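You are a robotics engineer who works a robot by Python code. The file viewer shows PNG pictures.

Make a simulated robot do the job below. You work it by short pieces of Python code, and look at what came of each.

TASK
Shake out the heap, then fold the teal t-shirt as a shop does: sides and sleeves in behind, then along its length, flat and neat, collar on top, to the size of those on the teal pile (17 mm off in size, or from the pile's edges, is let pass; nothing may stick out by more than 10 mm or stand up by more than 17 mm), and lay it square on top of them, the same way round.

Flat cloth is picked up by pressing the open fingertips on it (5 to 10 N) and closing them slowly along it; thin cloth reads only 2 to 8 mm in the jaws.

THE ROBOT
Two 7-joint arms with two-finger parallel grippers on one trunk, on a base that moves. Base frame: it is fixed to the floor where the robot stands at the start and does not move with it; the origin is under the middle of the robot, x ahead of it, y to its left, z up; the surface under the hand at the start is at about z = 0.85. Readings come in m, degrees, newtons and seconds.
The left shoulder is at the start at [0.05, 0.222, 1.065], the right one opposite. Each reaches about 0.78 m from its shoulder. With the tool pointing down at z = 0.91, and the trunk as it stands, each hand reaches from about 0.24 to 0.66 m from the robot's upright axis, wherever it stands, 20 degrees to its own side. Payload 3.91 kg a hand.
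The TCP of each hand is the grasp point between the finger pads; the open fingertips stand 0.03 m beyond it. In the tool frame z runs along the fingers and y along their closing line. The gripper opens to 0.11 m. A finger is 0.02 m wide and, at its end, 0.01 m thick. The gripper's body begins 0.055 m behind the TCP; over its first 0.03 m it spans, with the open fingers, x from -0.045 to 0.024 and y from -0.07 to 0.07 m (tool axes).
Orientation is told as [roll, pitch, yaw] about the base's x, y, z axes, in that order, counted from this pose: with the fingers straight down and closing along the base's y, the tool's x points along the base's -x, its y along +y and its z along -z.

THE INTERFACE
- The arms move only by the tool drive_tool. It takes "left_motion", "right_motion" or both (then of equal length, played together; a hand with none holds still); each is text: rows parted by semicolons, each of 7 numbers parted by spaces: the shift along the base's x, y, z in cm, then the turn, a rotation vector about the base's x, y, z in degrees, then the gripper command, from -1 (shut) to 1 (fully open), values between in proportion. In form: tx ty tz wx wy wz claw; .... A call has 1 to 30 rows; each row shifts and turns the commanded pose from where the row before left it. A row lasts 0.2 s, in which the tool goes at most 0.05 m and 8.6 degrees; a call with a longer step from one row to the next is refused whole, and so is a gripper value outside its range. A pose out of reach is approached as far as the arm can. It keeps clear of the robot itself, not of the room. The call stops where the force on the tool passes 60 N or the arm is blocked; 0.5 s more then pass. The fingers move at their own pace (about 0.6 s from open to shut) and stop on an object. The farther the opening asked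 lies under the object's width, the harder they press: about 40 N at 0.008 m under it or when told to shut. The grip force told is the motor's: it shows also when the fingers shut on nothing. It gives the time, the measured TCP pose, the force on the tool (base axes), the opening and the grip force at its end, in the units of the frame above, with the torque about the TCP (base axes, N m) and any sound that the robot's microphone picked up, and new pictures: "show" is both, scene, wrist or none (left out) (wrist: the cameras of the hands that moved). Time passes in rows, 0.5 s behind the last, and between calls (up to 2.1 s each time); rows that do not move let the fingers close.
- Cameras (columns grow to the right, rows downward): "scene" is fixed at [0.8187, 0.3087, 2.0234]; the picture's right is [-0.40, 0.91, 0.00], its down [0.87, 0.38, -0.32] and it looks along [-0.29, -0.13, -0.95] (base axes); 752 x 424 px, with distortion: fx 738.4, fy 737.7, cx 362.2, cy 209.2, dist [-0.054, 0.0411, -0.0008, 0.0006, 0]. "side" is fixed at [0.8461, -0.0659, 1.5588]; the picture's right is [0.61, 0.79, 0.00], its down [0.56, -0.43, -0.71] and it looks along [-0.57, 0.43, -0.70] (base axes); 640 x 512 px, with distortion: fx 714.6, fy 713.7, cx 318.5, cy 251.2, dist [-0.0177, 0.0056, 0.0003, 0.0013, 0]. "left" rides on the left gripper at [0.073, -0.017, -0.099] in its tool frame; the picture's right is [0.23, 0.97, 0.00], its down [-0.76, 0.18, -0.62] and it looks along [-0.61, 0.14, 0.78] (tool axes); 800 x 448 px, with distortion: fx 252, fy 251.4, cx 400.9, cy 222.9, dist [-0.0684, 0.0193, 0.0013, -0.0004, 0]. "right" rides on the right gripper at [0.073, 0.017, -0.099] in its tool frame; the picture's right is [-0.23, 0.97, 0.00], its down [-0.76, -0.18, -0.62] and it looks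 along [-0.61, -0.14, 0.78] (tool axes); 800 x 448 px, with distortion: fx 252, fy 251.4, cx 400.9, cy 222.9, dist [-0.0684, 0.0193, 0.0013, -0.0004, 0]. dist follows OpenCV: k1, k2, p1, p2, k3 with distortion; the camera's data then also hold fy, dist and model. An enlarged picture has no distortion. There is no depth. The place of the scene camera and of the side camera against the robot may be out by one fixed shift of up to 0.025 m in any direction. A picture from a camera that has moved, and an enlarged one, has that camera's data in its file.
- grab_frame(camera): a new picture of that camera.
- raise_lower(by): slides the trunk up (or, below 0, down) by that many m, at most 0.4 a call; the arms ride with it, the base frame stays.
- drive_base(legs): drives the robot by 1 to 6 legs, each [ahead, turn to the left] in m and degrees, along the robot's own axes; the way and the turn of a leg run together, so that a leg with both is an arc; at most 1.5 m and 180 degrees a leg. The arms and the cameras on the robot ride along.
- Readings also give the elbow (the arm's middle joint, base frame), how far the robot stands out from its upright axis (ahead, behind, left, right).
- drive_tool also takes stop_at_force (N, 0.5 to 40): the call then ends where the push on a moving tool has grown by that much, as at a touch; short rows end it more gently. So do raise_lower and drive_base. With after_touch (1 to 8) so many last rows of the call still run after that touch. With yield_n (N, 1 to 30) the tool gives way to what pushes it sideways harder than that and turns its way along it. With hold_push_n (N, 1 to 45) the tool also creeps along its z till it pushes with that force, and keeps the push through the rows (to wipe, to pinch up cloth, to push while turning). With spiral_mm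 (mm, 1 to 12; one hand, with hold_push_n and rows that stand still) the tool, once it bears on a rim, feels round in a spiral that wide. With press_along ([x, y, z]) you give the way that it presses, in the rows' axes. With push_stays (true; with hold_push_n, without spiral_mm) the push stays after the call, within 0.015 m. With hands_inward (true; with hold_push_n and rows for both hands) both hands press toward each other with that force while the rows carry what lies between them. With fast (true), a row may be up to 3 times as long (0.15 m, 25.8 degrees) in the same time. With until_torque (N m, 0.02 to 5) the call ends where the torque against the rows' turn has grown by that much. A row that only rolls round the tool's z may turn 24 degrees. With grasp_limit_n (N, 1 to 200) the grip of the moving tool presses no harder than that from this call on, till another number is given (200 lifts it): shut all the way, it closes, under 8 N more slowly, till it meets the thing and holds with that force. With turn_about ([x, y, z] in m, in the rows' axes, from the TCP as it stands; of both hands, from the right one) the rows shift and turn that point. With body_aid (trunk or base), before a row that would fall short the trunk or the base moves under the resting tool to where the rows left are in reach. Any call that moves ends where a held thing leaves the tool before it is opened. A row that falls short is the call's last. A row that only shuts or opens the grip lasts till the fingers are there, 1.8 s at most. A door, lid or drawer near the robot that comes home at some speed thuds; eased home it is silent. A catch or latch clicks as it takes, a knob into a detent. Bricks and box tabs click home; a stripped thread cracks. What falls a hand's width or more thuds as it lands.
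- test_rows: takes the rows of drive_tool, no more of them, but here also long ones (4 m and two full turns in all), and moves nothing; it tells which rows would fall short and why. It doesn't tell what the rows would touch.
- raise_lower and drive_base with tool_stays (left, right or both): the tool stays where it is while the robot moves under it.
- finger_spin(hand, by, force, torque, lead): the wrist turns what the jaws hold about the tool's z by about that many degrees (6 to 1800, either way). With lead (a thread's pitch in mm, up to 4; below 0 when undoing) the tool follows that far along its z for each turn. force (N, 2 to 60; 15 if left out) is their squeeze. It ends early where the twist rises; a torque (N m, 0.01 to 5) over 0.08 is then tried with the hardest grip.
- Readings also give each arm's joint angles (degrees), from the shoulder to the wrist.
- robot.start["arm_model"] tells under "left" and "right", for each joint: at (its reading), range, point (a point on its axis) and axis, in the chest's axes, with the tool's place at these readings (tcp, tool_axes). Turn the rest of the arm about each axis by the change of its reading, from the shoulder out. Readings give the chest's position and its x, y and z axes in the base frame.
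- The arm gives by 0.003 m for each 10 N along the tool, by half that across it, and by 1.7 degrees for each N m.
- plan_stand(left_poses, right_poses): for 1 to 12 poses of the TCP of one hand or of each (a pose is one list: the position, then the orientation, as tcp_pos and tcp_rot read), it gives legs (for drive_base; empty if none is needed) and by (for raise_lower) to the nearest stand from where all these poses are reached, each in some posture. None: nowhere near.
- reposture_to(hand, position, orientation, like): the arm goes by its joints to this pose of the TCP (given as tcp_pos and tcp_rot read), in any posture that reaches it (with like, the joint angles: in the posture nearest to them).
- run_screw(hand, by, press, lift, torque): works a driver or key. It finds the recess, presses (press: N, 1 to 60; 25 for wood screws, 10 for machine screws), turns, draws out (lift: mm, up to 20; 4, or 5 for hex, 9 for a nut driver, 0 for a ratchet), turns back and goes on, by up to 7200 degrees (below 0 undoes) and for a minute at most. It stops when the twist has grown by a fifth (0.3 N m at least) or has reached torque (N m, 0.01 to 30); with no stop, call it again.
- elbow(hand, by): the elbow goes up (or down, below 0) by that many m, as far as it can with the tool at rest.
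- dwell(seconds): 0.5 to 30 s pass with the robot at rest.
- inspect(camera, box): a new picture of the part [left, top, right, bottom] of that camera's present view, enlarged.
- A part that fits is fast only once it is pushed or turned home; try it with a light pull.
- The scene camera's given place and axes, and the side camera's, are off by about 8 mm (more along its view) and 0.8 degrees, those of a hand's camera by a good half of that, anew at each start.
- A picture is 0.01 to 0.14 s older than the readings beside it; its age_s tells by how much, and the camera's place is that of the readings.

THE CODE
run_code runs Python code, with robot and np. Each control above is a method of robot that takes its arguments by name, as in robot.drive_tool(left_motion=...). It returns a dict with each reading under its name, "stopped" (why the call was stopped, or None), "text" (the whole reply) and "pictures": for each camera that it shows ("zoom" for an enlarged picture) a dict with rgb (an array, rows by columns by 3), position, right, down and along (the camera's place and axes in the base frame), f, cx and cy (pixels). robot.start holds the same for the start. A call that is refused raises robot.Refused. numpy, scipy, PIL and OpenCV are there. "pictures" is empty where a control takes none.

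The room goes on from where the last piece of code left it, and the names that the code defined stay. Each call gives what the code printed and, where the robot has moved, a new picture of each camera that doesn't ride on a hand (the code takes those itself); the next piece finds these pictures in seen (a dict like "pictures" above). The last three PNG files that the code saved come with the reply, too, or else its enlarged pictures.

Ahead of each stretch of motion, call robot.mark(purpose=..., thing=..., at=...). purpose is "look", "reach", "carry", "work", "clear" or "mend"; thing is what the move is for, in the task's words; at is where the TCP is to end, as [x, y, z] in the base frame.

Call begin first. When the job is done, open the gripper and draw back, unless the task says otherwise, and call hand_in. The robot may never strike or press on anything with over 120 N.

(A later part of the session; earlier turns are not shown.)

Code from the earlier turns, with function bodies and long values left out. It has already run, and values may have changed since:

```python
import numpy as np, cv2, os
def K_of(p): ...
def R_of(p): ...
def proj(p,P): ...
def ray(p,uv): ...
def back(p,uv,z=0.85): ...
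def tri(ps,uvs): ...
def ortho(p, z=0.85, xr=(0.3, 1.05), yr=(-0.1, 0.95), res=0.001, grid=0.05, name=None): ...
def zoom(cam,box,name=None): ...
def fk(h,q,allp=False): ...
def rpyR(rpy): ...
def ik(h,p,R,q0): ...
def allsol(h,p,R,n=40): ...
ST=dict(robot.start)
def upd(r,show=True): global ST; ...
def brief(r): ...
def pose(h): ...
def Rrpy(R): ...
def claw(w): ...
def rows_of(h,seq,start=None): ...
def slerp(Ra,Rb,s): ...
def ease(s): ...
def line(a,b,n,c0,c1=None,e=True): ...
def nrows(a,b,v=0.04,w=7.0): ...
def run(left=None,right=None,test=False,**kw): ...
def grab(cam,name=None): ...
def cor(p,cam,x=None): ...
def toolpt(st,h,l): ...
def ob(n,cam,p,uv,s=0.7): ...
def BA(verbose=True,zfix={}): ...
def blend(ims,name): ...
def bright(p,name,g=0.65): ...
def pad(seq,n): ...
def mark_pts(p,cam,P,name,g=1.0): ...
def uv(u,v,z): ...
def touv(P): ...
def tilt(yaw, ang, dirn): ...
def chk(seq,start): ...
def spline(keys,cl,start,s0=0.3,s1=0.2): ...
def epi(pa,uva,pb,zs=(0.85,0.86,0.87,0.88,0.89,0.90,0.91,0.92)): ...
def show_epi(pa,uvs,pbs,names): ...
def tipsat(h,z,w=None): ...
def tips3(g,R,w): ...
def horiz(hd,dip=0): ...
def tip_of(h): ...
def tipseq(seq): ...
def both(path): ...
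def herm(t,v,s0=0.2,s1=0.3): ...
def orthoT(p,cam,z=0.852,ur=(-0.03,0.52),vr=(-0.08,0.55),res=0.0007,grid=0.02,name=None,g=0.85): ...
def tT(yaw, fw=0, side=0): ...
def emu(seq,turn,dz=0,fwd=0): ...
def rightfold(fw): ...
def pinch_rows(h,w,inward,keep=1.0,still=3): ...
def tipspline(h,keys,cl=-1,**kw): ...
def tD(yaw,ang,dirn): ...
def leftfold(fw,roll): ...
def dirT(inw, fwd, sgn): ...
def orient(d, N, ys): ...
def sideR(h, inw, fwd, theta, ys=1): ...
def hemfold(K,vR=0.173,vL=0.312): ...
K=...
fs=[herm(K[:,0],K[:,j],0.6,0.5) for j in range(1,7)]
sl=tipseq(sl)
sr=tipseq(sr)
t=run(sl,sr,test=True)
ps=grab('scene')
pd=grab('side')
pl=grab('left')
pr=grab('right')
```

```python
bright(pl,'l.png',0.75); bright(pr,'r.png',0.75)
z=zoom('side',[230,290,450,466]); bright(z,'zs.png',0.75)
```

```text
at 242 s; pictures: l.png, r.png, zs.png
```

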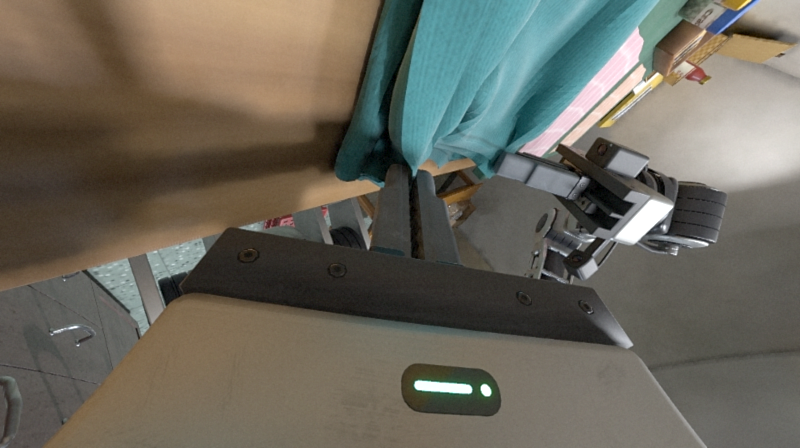

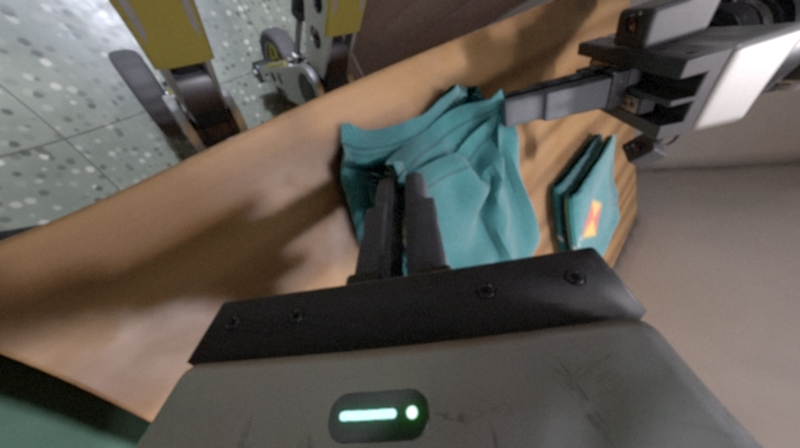

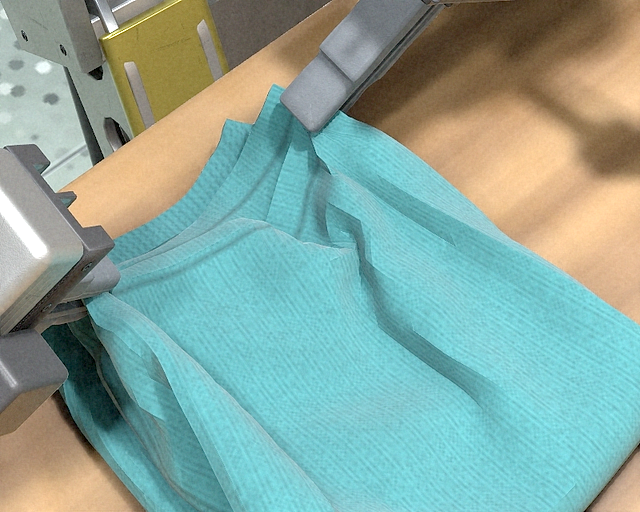

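```python
tl=touv(tip_of('left')); tr=touv(tip_of('right'))
L=tipspline('left',[(4,uv(0.058,0.311,0.884),sideR('left',43,-10,173))],-1)
Rr=tipspline('right',[(4,uv(0.060,0.167,0.884),sideR('right',43,-10,173))],-1)
t=run(L,Rr,test=True); print(t['text'][:300]); print(chk(L,pose('left')),chk(Rr,pose('right')))
```

```text
every row is in reach
every row is in reach
(4, np.float64(0.0057), np.float64(1.19)) (4, np.float64(0.0054), np.float64(1.3))
at 242 s; pictures: scene, side
```

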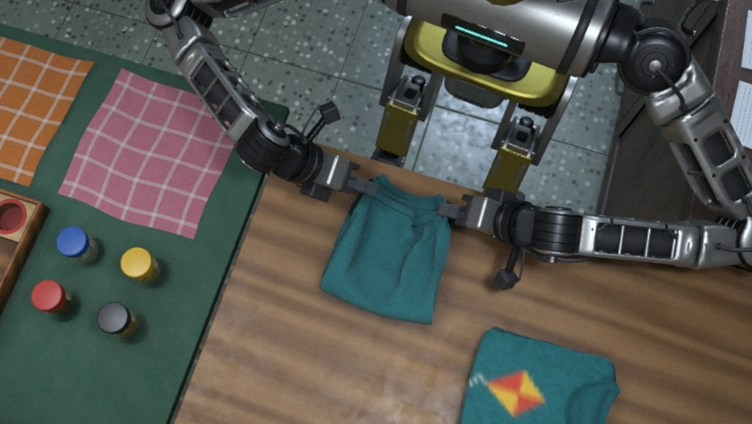

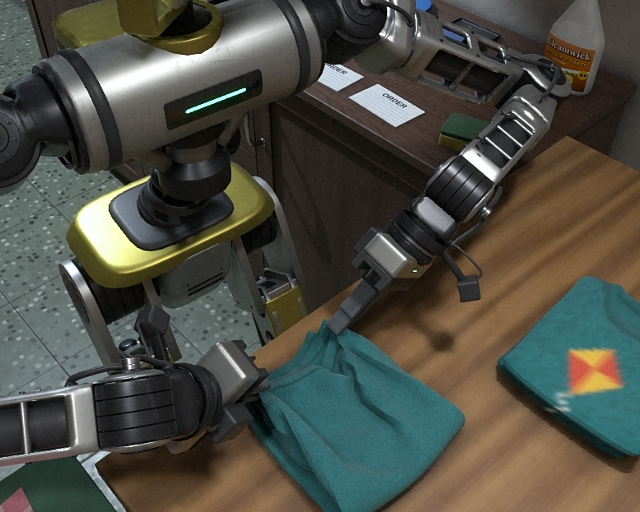

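```python
robot.mark(purpose='work',thing='teal t-shirt: length fold, hem to the collar end',at=[float(x) for x in L[-1][0]])
r=run(L,Rr)
for h in ['left','right']: print(h,touv(tip_of(h)))
ps=grab('scene'); pl=grab('left'); pr=grab('right')
o=orthoT(ps,'scene',z=0.865,ur=(-0.03,0.3),vr=(0.08,0.40),res=0.0005,name='o_scene.png')
z=zoom('side',[230,290,450,466]); bright(z,'zs.png',0.75)
bright(pl,'l.png',0.75)
```

```text
t 243.6 stopped: None
  left [0.4238, 0.3281, 0.9057] [42.5, -12.1, -175.5] F [-1.2, 1.7, 1.0] w 0.0035 g 39.8 q [44, 58, -64, 135, 87, -58, -107]
  right [0.4448, 0.1449, 0.9066] [42.8, 12.2, 7.4] F [2.8, 1.1, 3.3] w 0.0043 g 24.9 q [39, 59, -54, 126, -79, 70, -130]
  base [0.1541, 0.2549, 0.2] chest [0.1528, 0.2548, 1.1424] ["left joints allow a turn about the tool's z of: [60.0, -280.0]", "right joints allow a turn about the tool's z of: [300.0, -40.0]"]
left [0.058 0.311 0.884]
right [0.059 0.167 0.885]
at 244 s; pictures: scene, side, o_scene.png, zs.png, l.png
```

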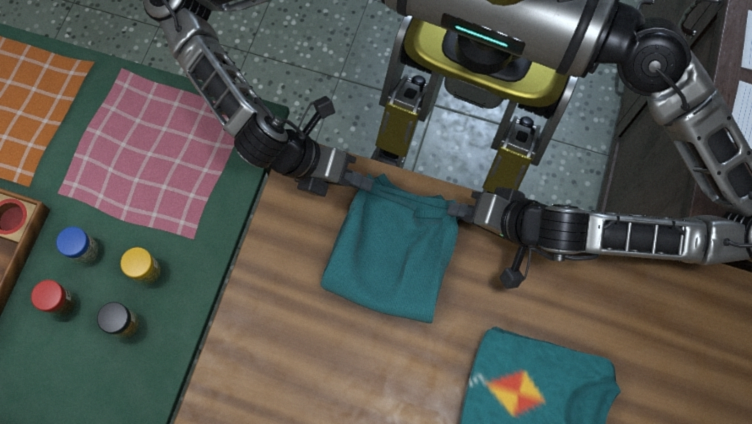

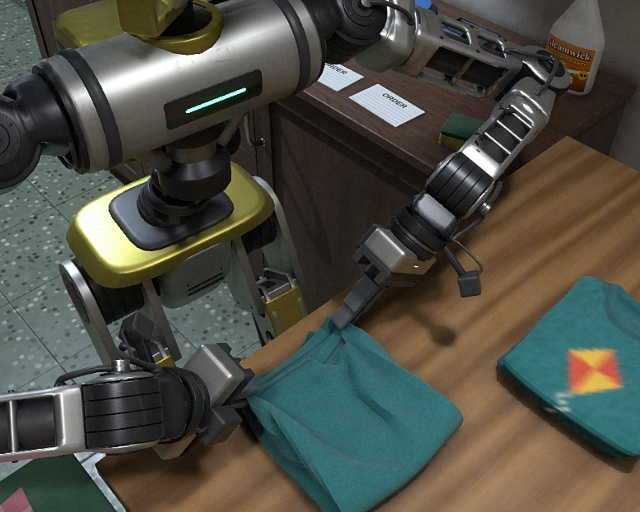

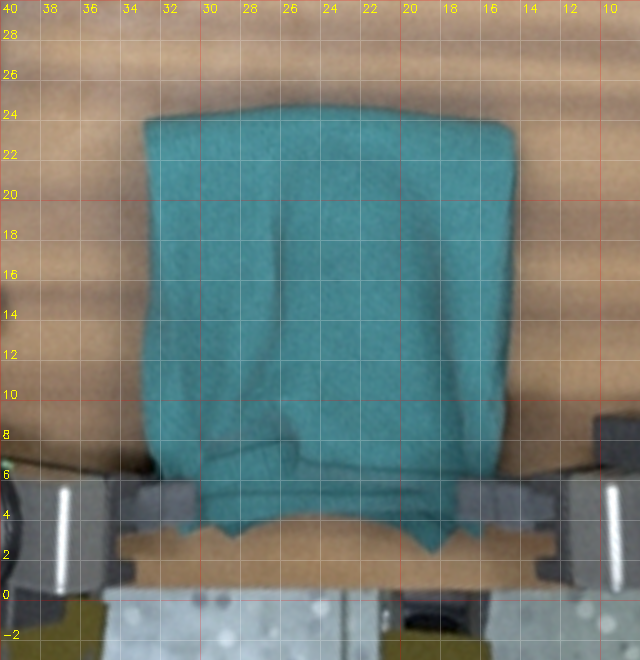

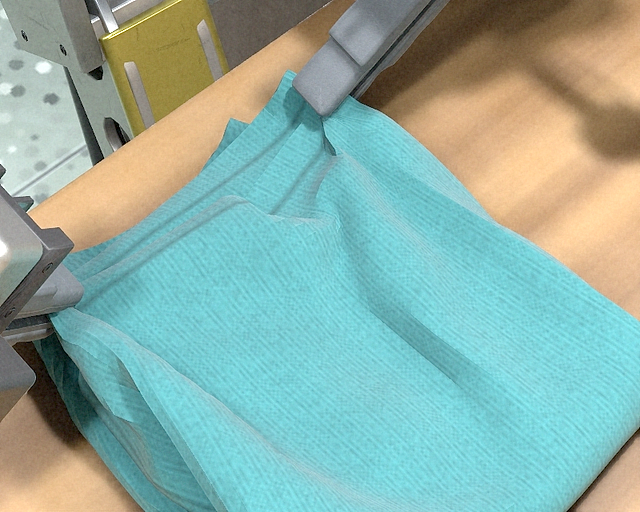

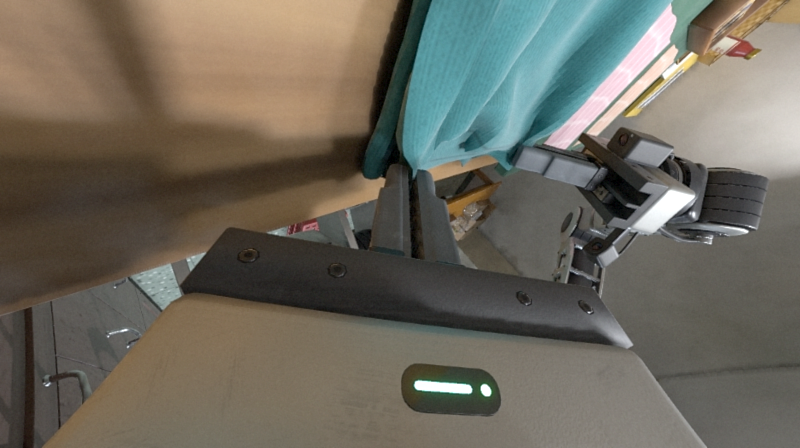

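```python
L=tipspline('left',[(3,uv(0.049,0.315,0.877),sideR('left',42,-10,176))],-1)
Rr=tipspline('right',[(3,uv(0.051,0.161,0.877),sideR('right',42,-10,176))],-1)
t=run(L,Rr,test=True)
if 'every row' in t['text']:
    robot.mark(purpose='work',thing='teal t-shirt: length fold, lay the hem down',at=[float(x) for x in L[-1][0]])
    r=run(L,Rr)
    for h in ['left','right']: print(h,touv(tip_of(h)))
    ps=grab('scene'); pl=grab('left'); pr=grab('right')
    o=orthoT(ps,'scene',z=0.87,ur=(-0.03,0.3),vr=(0.08,0.40),res=0.0005,name='o_scene.png')
    z=zoom('side',[230,290,450,466]); bright(z,'zs.png',0.75)
    bright(pr,'r.png',0.75)
```

```text
every row is in reach
t 244.4 stopped: None
  left [0.4154, 0.3301, 0.8994] [42.1, -9.9, -177.7] F [-3.2, 0.3, 1.0] w 0.0036 g 40.2 q [42, 59, -64, 136, 85, -58, -110]
  right [0.4376, 0.1384, 0.8987] [42.1, 10.0, 9.9] F [1.9, 3.0, 3.8] w 0.0043 g 25.8 q [38, 60, -54, 127, -80, 70, -133]
  base [0.1541, 0.2549, 0.2] chest [0.1528, 0.2546, 1.1424] ["left joints allow a turn about the tool's z of: [60.0, -280.0]", "right joints allow a turn about the tool's z of: [310.0, -40.0]"]
left [0.05  0.314 0.877]
right [0.051 0.161 0.877]
at 247 s; pictures: scene, side, o_scene.png, zs.png, r.png
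```

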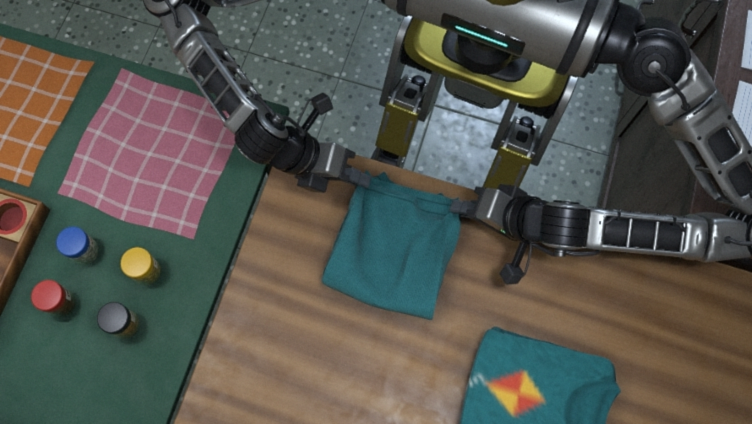

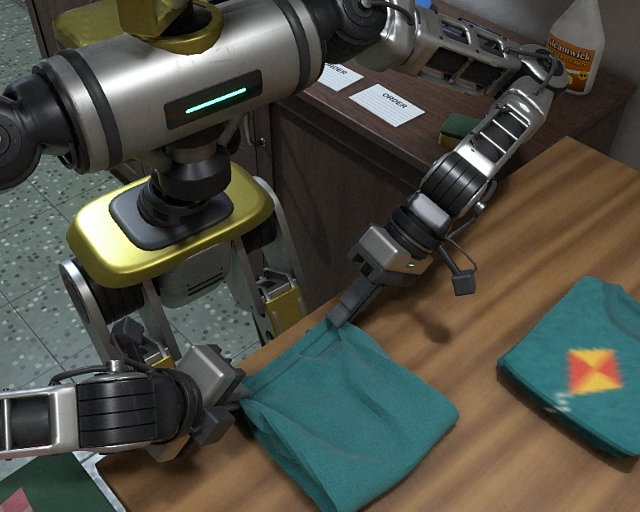

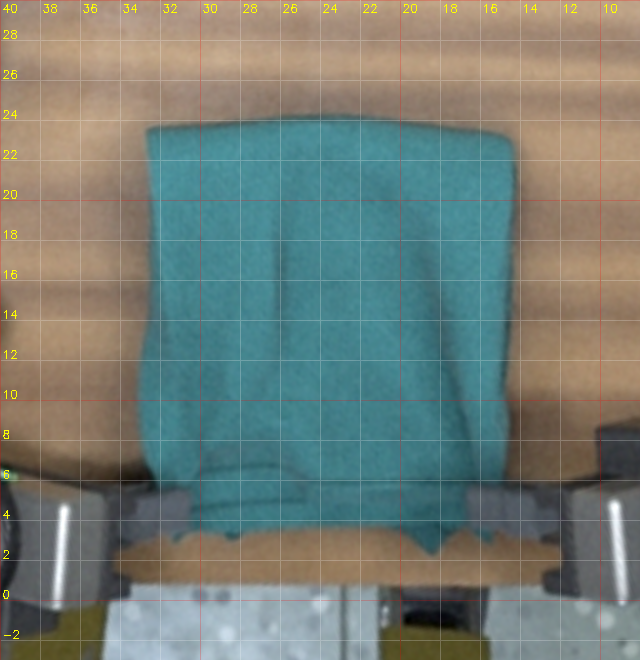

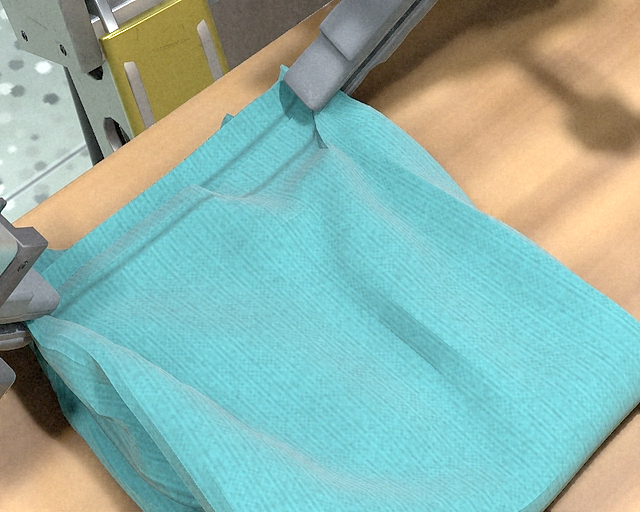

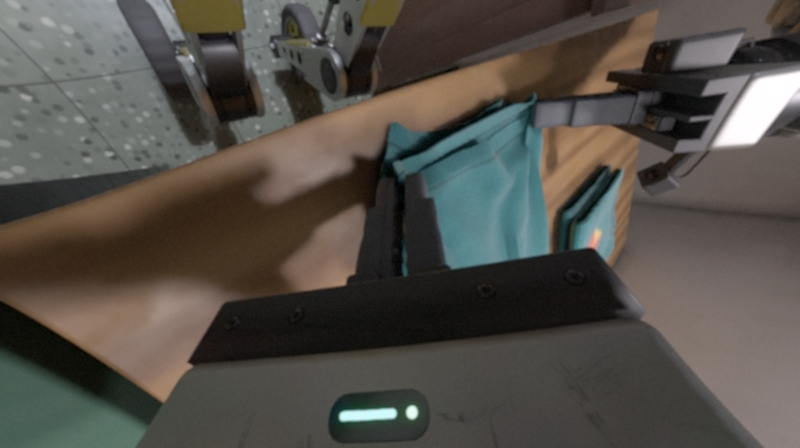

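```python
for k in ['stands out','left_elbow','right_elbow','trunk travel left (down, up)','chest position']: print(k,ST[k])
print(touv(np.array(ST['left_elbow'])),touv(np.array(ST['right_elbow'])))
```

```text
stands out [0.38, 0.29, 0.53, 0.54]
left_elbow [0.32, 0.723, 1.023]
right_elbow [0.315, -0.217, 1.022]
trunk travel left (down, up) [-0.384, 0.098]
chest position [0.1528, 0.2546, 1.1424]
[0.001 0.735 1.023] [-0.102 -0.199  1.022]
at 247 s; pictures: none, as the robot has not moved
```

```python
pd=grab('side'); ps=grab('scene')
z=zoom('side',[250,0,640,312]); bright(z,'zs.png',0.7)
z2=zoom('scene',[452,0,752,240]); bright(z2,'zc.png',0.6)
print(z['rgb'].shape,z2['rgb'].shape)
```

```text
(512, 640, 3) (421, 752, 3)
at 251 s; pictures: zs.png, zc.png
```

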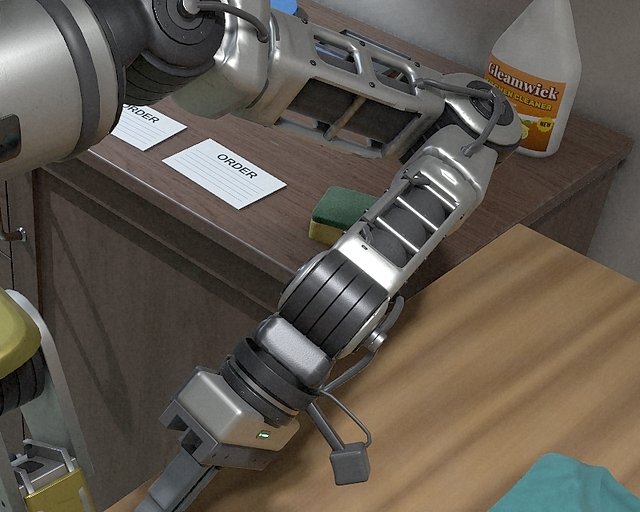

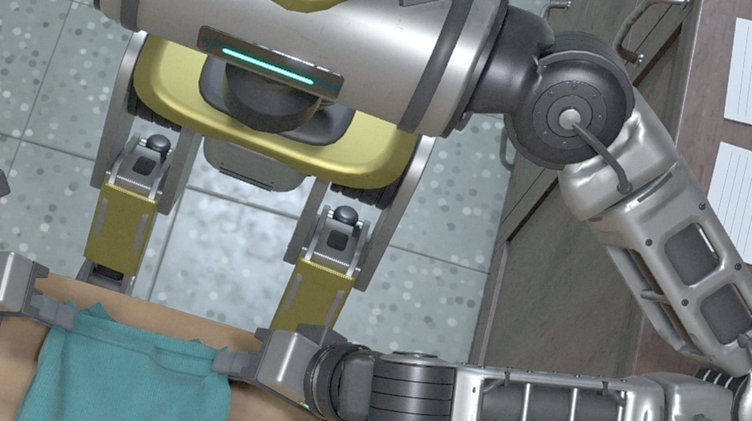

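```python
zs_=cor(z,'side'); zc_=cor(z2,'scene')
print(tri([zs_,zc_],[(162,160),(719,142)]))
print(tri([zs_,zc_],[(142,151),(723,117)]))
P=tri([zs_,zc_],[(162,160),(719,142)])
P=P[0] if isinstance(P,tuple) else P
zc0=P[2]
for nm,px in [('bottle base',(535,150)),('edge1',(85,152)),('edge2',(280,265)),('corner',(634,142)),('sponge',(340,225)),('blue',(285,20))]:
    print(nm,touv(back(zs_,px,zc0)))
print('floor corner',touv(back(zc_,(503,190),0.0)),touv(back(zc_,(472,360),0.0)))
```

```text
(array([-0.043,  0.695,  0.822]), [np.float64(0.001037516687586396), np.float64(0.0010375166875862898)])
(array([-0.078,  0.693,  0.817]), [np.float64(0.0012644212545064365), np.float64(0.0012644212545063283)])
bottle base [[-0.086  1.082  0.822]]
edge1 [[-0.437  0.691  0.822]]
edge2 [[-0.141  0.696  0.822]]
corner [[-0.017  1.184  0.822]]
sponge [[-0.144  0.797  0.822]]
blue [[-0.501  1.114  0.822]]
floor corner [[-0.724  0.721  0.   ]] [[-0.4    0.733  0.   ]]
at 251 s; pictures: none, as the robot has not moved
```

```python
def rel_seq(h,u1,v1,z1,inw,fw,w):
    p,R=pose(h); t0=tip_of(h); d=R[:,2]
    s=[(p,R,claw(0.013))]
    k=tipspline(h,[(2,t0-d*0.016+np.array([0,0,0.001]),R),(5,uv(u1,v1,z1),sideR(h,inw,fw,180))],([0,2,5],[claw(0.013),claw(0.013),claw(w)]))
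    return s+k
for fw in (0,-4):
    L=rel_seq('left',0.06,0.332,0.905,22,fw,0.04); Rr=rel_seq('right',0.06,0.144,0.905,22,fw,0.04)
    L2=L+tipseq([(uv(0.06,0.315,0.862),sideR('left',22,fw,180),claw(0.04))]); R2=Rr+tipseq([(uv(0.06,0.16,0.862),sideR('right',22,fw,180),claw(0.04))])
    t=run(L2,R2,test=True); print(chk(L,pose('left')),chk(Rr,pose('right')))
```

```text
every row is in reach
(6, np.float64(0.0094), np.float64(7.47)) (6, np.float64(0.0094), np.float64(7.49))
every row is in reach
(6, np.float64(0.0094), np.float64(6.95)) (6, np.float64(0.0094), np.float64(6.96))
at 254 s; pictures: scene, side
```

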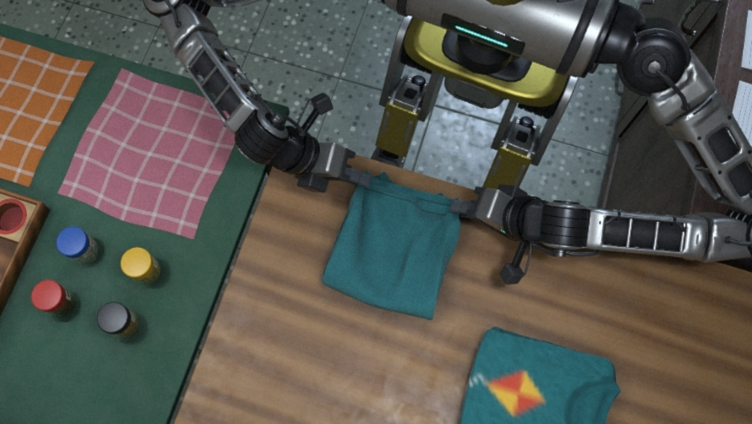

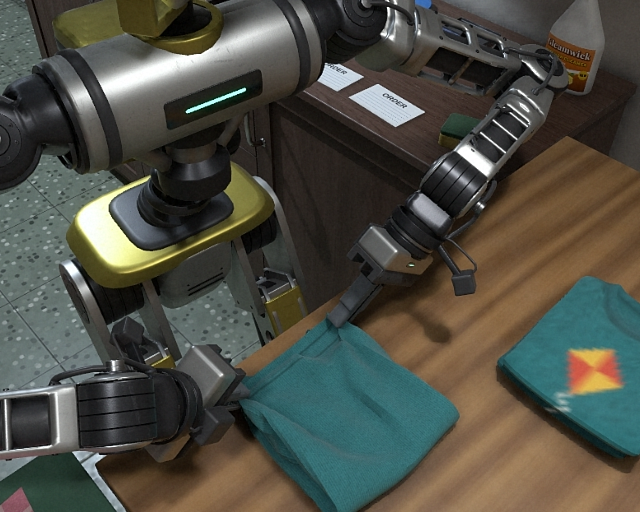

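```python
L=rel_seq('left',0.06,0.345,0.905,28,0,0.04); Rr=rel_seq('right',0.06,0.131,0.905,28,0,0.04)
t=run(L,Rr,test=True); print(chk(L,pose('left')),chk(Rr,pose('right')))
if 'every row' in t['text']:
    robot.mark(purpose='clear',thing='teal t-shirt: hem',at=[float(x) for x in L[-1][0]])
    r=run(L,Rr)
    ps=grab('scene'); pl=grab('left'); pr=grab('right')
    o=orthoT(ps,'scene',z=0.865,ur=(-0.03,0.3),vr=(0.08,0.40),res=0.0005,name='o_scene.png')
    bright(pl,'l.png',0.75)
    bright(pr,'r.png',0.75)
```

```text
every row is in reach
(6, np.float64(0.0098), np.float64(5.78)) (6, np.float64(0.0099), np.float64(5.81))
t 256.8 stopped: None
  left [0.4195, 0.3551, 0.9294] [29.8, -1.5, -174.2] F [-1.7, 0.4, -0.4] w 0.0396 g 0.1 q [52, 59, -63, 144, 78, -72, -96]
  right [0.4439, 0.1143, 0.9314] [27.9, -0.2, 6.3] F [0.0, 2.2, -2.4] w 0.04 g 0.1 q [48, 64, -54, 137, -90, 76, -120]
  base [0.1541, 0.2549, 0.2] chest [0.1528, 0.2548, 1.1421] ["left joints allow a turn about the tool's z of: [70.0, -270.0]", "right joints allow a turn about the tool's z of: [290.0, -50.0]"]
at 257 s; pictures: scene, side, o_scene.png, l.png, r.png
```

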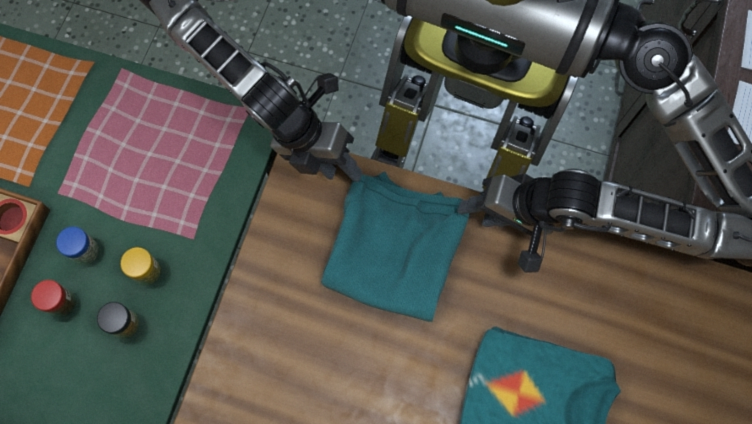

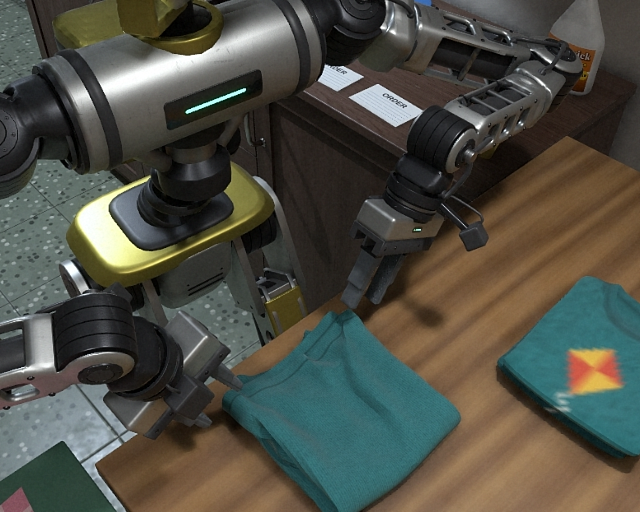

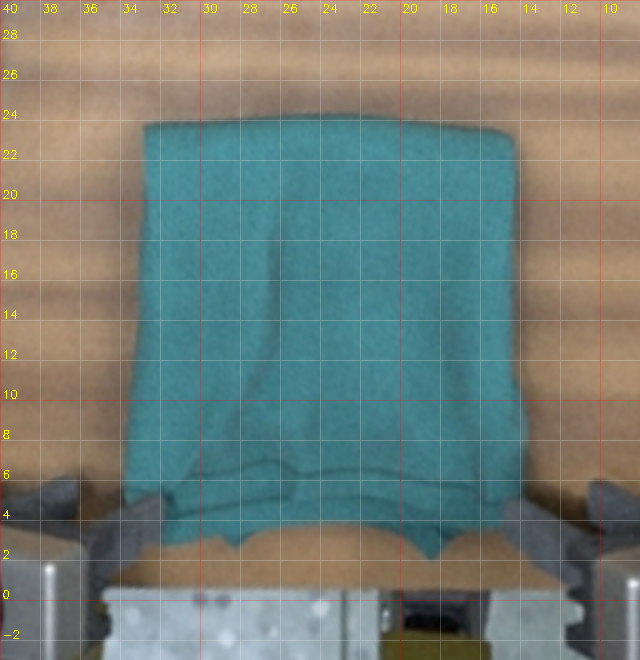

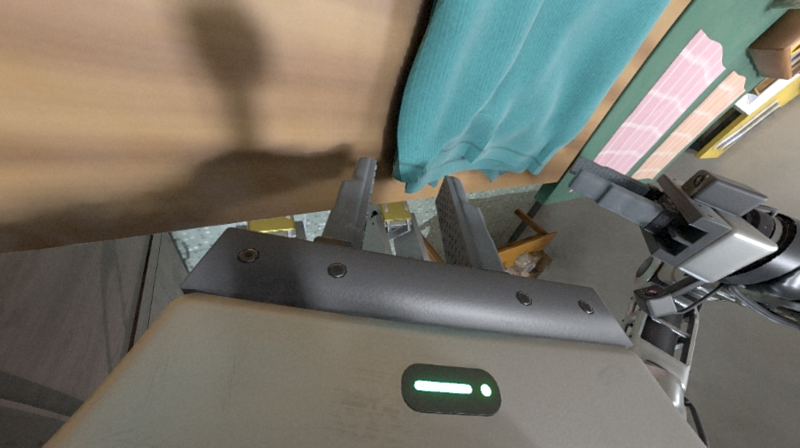

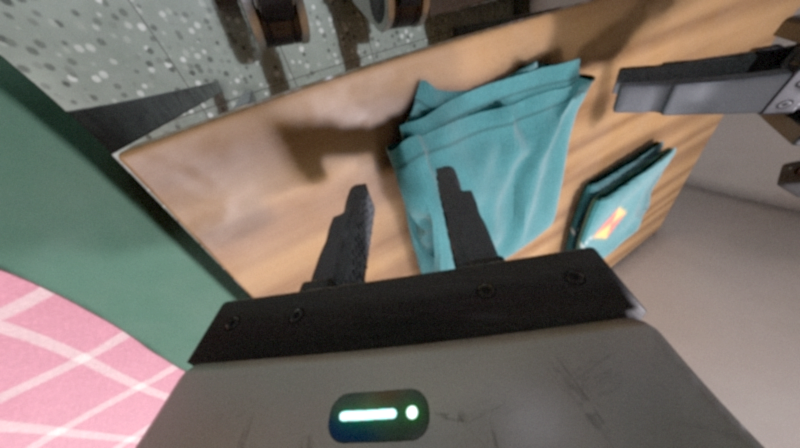

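```python
z=zoom('side',[205,290,465,498]); bright(z,'zs.png',0.75)
zl=zoom('left',[330,40,600,230]); bright(zl,'zl.png',0.75)
zr=zoom('right',[350,40,630,240]); bright(zr,'zr.png',0.75)
```

```text
at 257 s; pictures: zs.png, zl.png, zr.png
```

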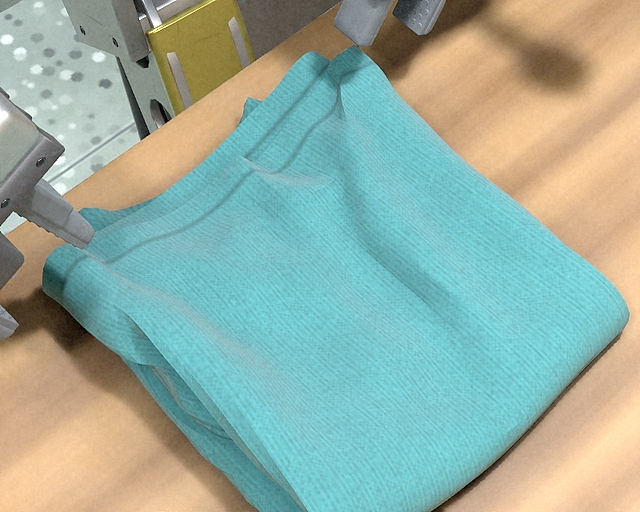

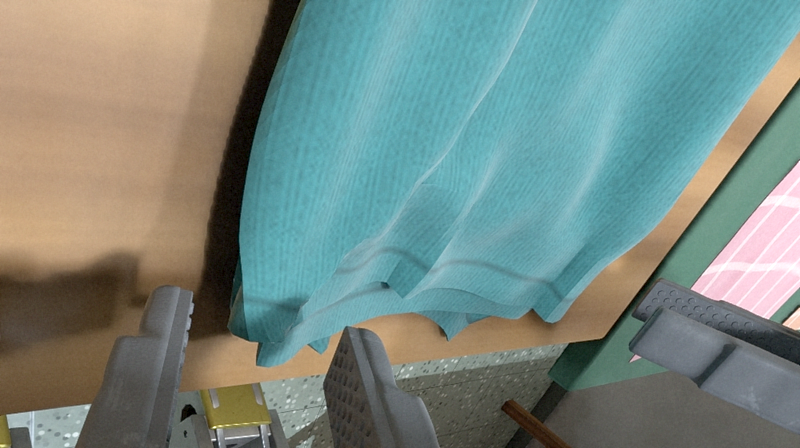

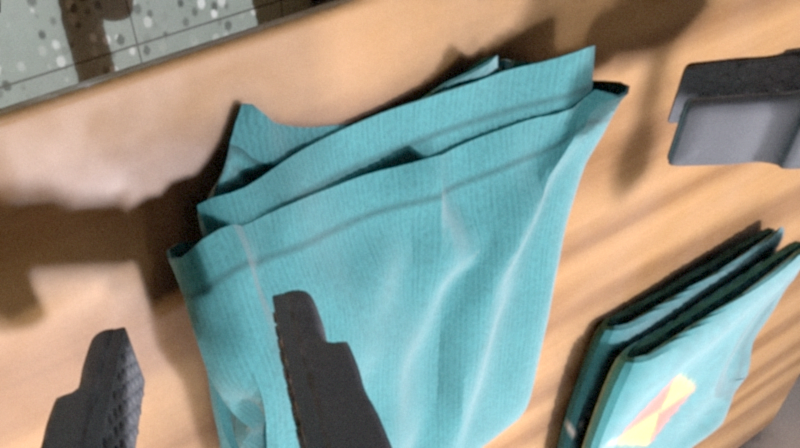

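```python
Zs=cor(z,'side'); Zl=cor(zl,'left'); Zr=cor(zr,'right')
def T(name,cams,px):
    P,e=tri(cams,px); print(name,np.round(touv(P),4),np.round(e,4)); return P
T('front L corner',[Zs,Zr,Zl],[(357,47),(628,88),(232,333)])
T('back L corner',[Zs,Zr,Zl],[(312,52),(594,45),(258,364)])
T('neck L',[Zs,Zr,Zl],[(248,99),(498,56),(322,353)])
T('neck R',[Zs,Zr,Zl],[(86,208),(242,102),(450,341)])
T('front R corner',[Zs,Zr],[(44,268),(170,252)])
T('front R corner',[Zl,Zr],[(553,322),(185,245)])
for nm,px in [('backR',(198,205)),('shoulderR',(228,160)),('frontR',(170,252))]:
    for zz in (0.86,0.87,0.88): print(nm,zz,touv(back(Zr,px,zz)))
o=orthoT(pl,'left',z=0.865,ur=(-0.01,0.2),vr=(0.12,0.38),res=0.0004,name='o_l.png')
o=orthoT(pr,'right',z=0.865,ur=(-0.01,0.2),vr=(0.10,0.36),res=0.0004,name='o_r.png')
zc=zoom('scene',[300,160,490,330]); o=orthoT(zc,'scene',z=0.868,ur=(0.0,0.27),vr=(0.10,0.37),res=0.0004,name='o_c.png',g=0.7)
```

```text
front L corner [0.051 0.34  0.884] [0.002 0.002 0.002]
back L corner [0.034 0.323 0.878] [0.001 0.001 0.001]
neck L [0.028 0.284 0.867] [0.001 0.001 0.001]
neck R [0.016 0.185 0.853] [0.002 0.002 0.001]
front R corner [0.044 0.14  0.877] [0.003 0.003]
front R corner [0.041 0.144 0.876] [0.003 0.003]
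backR 0.86 [[0.039 0.157 0.86 ]]
backR 0.87 [[0.036 0.153 0.87 ]]
backR 0.88 [[0.032 0.148 0.88 ]]
shoulderR 0.86 [[0.029 0.171 0.86 ]]
shoulderR 0.87 [[0.026 0.166 0.87 ]]
shoulderR 0.88 [[0.024 0.161 0.88 ]]
frontR 0.86 [[0.05  0.143 0.86 ]]
frontR 0.87 [[0.046 0.139 0.87 ]]
frontR 0.88 [[0.042 0.136 0.88 ]]
at 257 s; pictures: o_l.png, o_r.png, o_c.png
```

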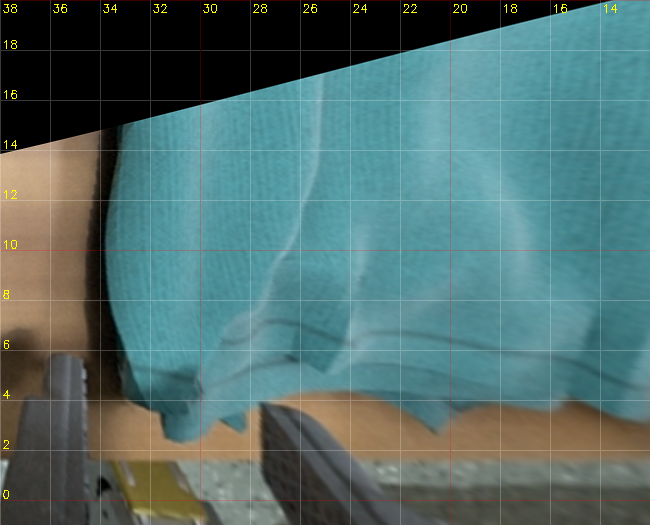

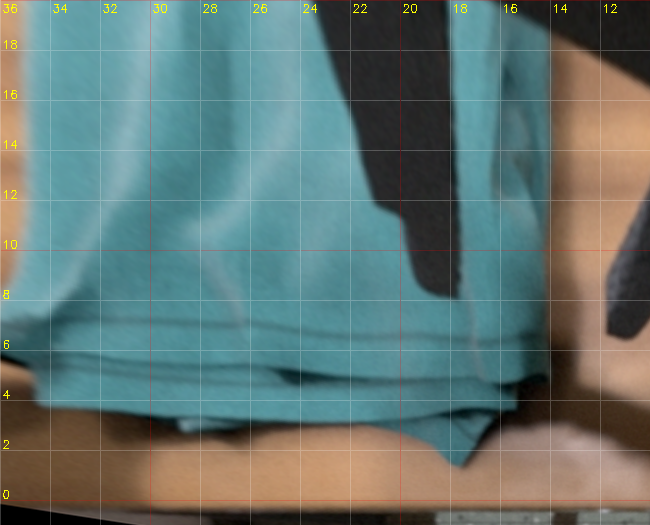

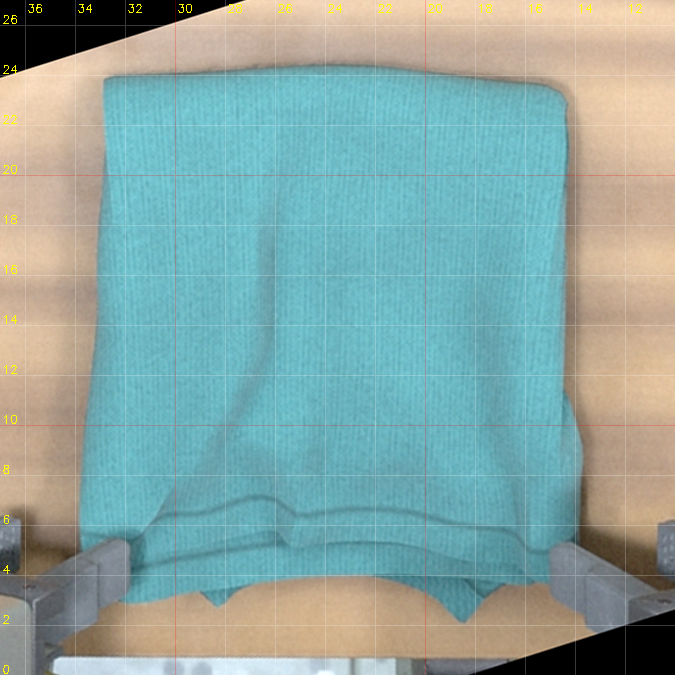

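```python
def lowtip(h,u,v,z,inw,w,fw=0,th=180):
    # TCP pose that puts the pad edge of the lower (outer) fingertip at (u,v,z)
    sgn=1 if h=='right' else -1; a=np.radians(inw)
    c=uv(u,v+sgn*np.cos(a)*w/2,z+np.sin(a)*w/2); R=sideR(h,inw,fw,th)
    return c,R
def tp(h,u,v,z,inw,w,fw=0,th=180,cl=None):
    c,R=lowtip(h,u,v,z,inw,w,fw,th); return tipseq([(c,R,claw(w) if cl is None else cl)])[0]
for inw,fw in ((55,0),(55,-6),(50,0)):
    L=tipspline('left',[(4,*lowtip('left',0.068,0.353,0.862,inw,0.04,fw))],claw(0.04))
    Rr=tipspline('right',[(4,*lowtip('right',0.064,0.123,0.861,inw,0.04,fw))],claw(0.04))
    L2=L+[tp('left',0.068,0.315,0.872,inw,0.004,fw,cl=claw(0.04))]; R2=Rr+[tp('right',0.064,0.162,0.872,inw,0.004,fw,cl=claw(0.04))]
    t=run(L2,R2,test=True); print(chk(L,pose('left')),chk(Rr,pose('right')))
```

```text
every row is in reach
(4, np.float64(0.0106), np.float64(6.31)) (4, np.float64(0.0114), np.float64(6.78))
every row is in reach
(4, np.float64(0.0108), np.float64(6.41)) (4, np.float64(0.0115), np.float64(6.93))
every row is in reach
(4, np.float64(0.0103), np.float64(5.06)) (4, np.float64(0.0111), np.float64(5.53))
at 257 s; pictures: scene, side
```

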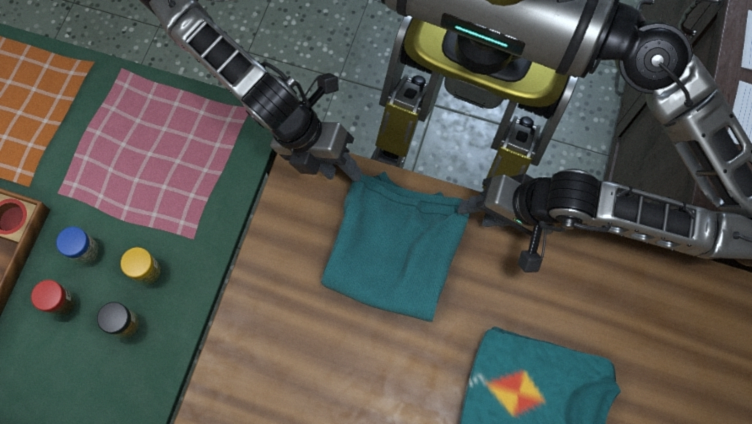

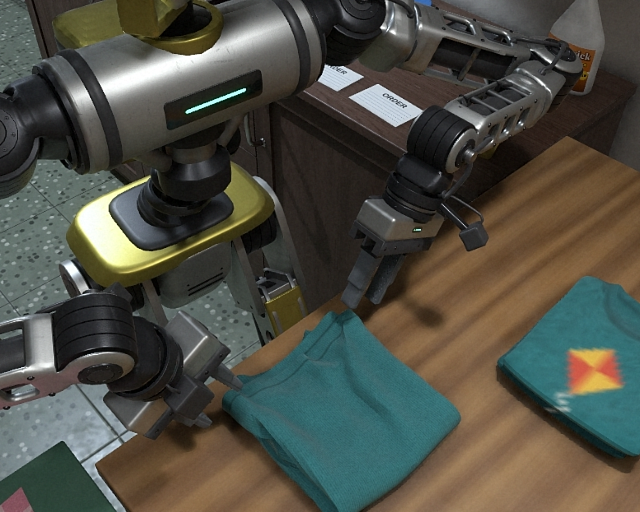

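```python
L=tipspline('left',[(4,*lowtip('left',0.068,0.352,0.862,55,0.04))],claw(0.04))
Rr=tipspline('right',[(4,*lowtip('right',0.064,0.124,0.861,55,0.04))],claw(0.04))
t=run(L,Rr,test=True)
if 'every row' in t['text']:
    robot.mark(purpose='mend',thing='teal t-shirt: hem corners stick out, take them again',at=[float(x) for x in L[-1][0]])
    r=run(L,Rr)
    zl=zoom('left',[300,60,560,230]); bright(zl,'zl.png',0.7)
    zr=zoom('right',[300,80,560,250]); bright(zr,'zr.png',0.7)
    z=zoom('side',[195,290,455,498]); bright(z,'zs.png',0.75)
```

```text
every row is in reach
t 258.2 stopped: None
  left [0.4253, 0.362, 0.8956] [54.8, 0.3, -174.1] F [-2.7, 0.7, -1.0] w 0.0396 g 0.1 q [32, 73, -63, 137, 92, -33, -133]
  right [0.4482, 0.1086, 0.8946] [54.9, 0.2, 5.9] F [0.5, 2.2, 3.1] w 0.04 g 0.1 q [27, 73, -50, 125, -65, 51, -160]
  base [0.1541, 0.2549, 0.2] chest [0.1529, 0.2546, 1.1422] ["left joints allow a turn about the tool's z of: [40.0, -300.0]", "right joints allow a turn about the tool's z of: [340.0, -10.0]"]
at 258 s; pictures: scene, side, zl.png, zr.png, zs.png
```

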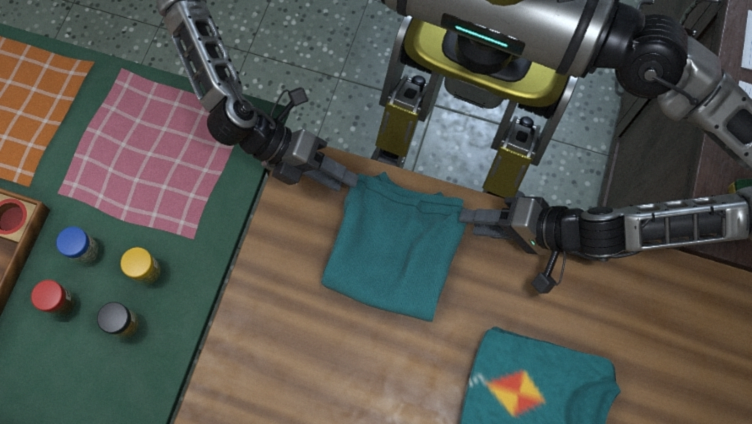

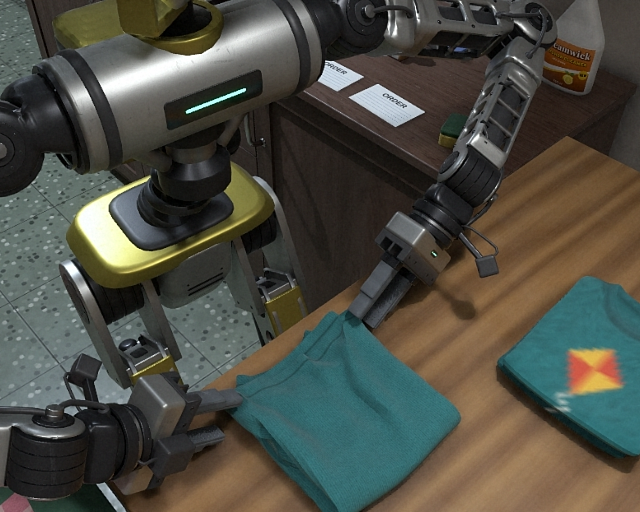

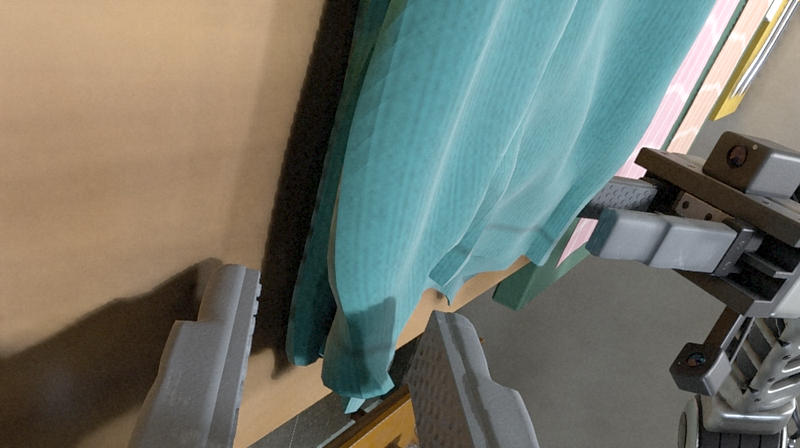

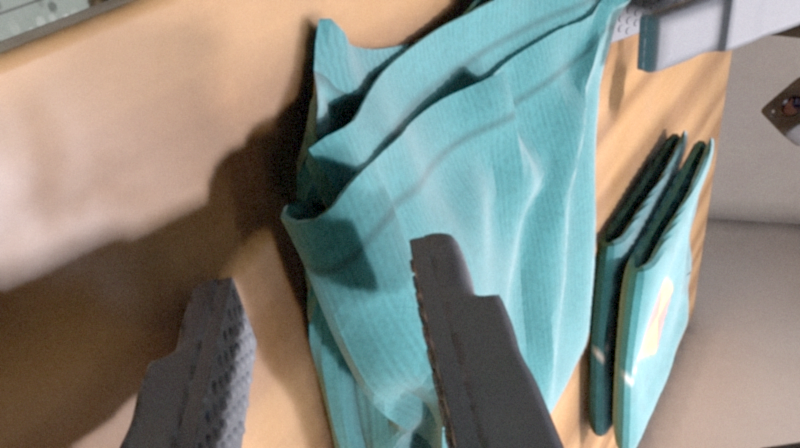

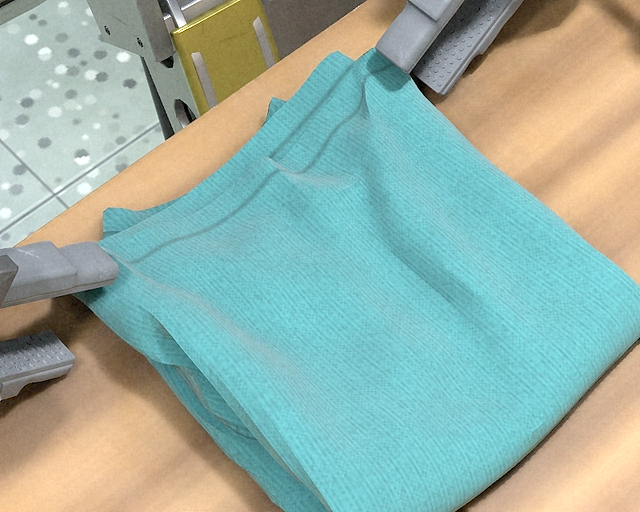

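```python
Zs=cor(z,'side'); Zl=cor(zl,'left'); Zr=cor(zr,'right')
def atu(p,px,u):
    a=touv(back(p,px,0.80)).ravel(); b=touv(back(p,px,0.90)).ravel(); s=(u-a[0])/(b[0]-a[0]); return np.round(a+s*(b-a),4)
print('L cam',touv(Zl['position']),'R cam',touv(Zr['position']))
for nm,px,u in [('hem loop low',(323,378),0.051),('hem loop mid',(350,397),0.051),('hem loop top',(392,385),0.051),('lower edge',(288,350),0.04),('lower corner',(305,366),0.038),('hem bottom sil',(333,300),0.075),('lower sil',(298,280),0.065),('lowtip',(258,275),0.078),('uptip',(432,315),0.078)]:
    print('L',nm,atu(Zl,px,u))
for nm,px,u in [('hem loop ext',(283,210),0.046),('hem loop',(315,218),0.046),('hem top',(365,168),0.046),('back loop',(310,150),0.036),('lower edge',(298,180),0.05),('lower edge2',(310,340),0.09),('lowtip',(232,280),0.054),('uptip',(411,241),0.054)]:
    print('R',nm,atu(Zr,px,u))
```

```text
L cam [0.142 0.462 0.938] R cam [-0.013  0.039  0.966]
L hem loop low [0.051 0.337 0.875]
L hem loop mid [0.051 0.338 0.884]
L hem loop top [0.051 0.323 0.889]
L lower edge [0.04  0.318 0.852]
L lower corner [0.038 0.318 0.859]
L hem bottom sil [0.075 0.341 0.874]
L lower sil [0.065 0.322 0.852]
L lowtip [0.078 0.353 0.86 ]
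L uptip [0.078 0.33  0.895]
R hem loop ext [0.046 0.141 0.864]
R hem loop [0.046 0.139 0.876]
R hem top [0.046 0.165 0.873]
R back loop [0.036 0.152 0.868]
R lower edge [0.05  0.165 0.85 ]
R lower edge2 [0.09  0.146 0.856]
R lowtip [0.054 0.122 0.861]
R uptip [0.054 0.147 0.895]
at 258 s; pictures: none, as the robot has not moved
```

```python
pl_=[(0.340,0.863,.04),(0.328,0.866,.04),(0.321,0.871,.036),(0.316,0.875,.028),(0.314,0.877,.018),(0.314,0.878,.004)]
pr_=[(0.136,0.860,.04),(0.147,0.860,.04),(0.154,0.866,.036),(0.160,0.871,.028),(0.163,0.873,.018),(0.163,0.874,.004)]
L=[tp('left',0.067,v,z_,55,w,cl=(-1 if w<0.005 else None)) for v,z_,w in pl_]; L=L+[L[-1]]*2
Rr=[tp('right',0.062,v,z_,55,w,cl=(-1 if w<0.005 else None)) for v,z_,w in pr_]; Rr=Rr+[Rr[-1]]*2
t=run(L,Rr,test=True); print(chk(L,pose('left')),chk(Rr,pose('right')))
if 'every row' in t['text']:
    robot.mark(purpose='mend',thing='teal t-shirt: grip the hem corners',at=[float(x) for x in L[-1][0]])
    r=run(L,Rr)
    zl=zoom('left',[300,60,560,230]); bright(zl,'zl.png',0.7)
    zr=zoom('right',[300,80,560,250]); bright(zr,'zr.png',0.7)
    z=zoom('side',[195,290,455,498]); bright(z,'zs.png',0.75)
```

```text
every row is in reach
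(8, np.float64(0.0124), np.float64(0.37)) (8, np.float64(0.0126), np.float64(0.24))
t 260.0 stopped: None
  left [0.4269, 0.3343, 0.8969] [55.0, -0.3, -174.1] F [-2.2, 1.2, 1.4] w 0.0034 g 40.5 q [35, 67, -66, 137, 83, -35, -122]
  right [0.4424, 0.1376, 0.8929] [55.0, -0.2, 5.9] F [1.9, 2.4, 1.5] w 0.0035 g 31.1 q [28, 68, -53, 128, -72, 49, -153]
  base [0.1541, 0.2549, 0.2] chest [0.1529, 0.2547, 1.1428] ["left joints allow a turn about the tool's z of: [50.0, -290.0]", "right joints allow a turn about the tool's z of: [330.0, -20.0]"]
at 260 s; pictures: scene, side, zl.png, zr.png, zs.png
```

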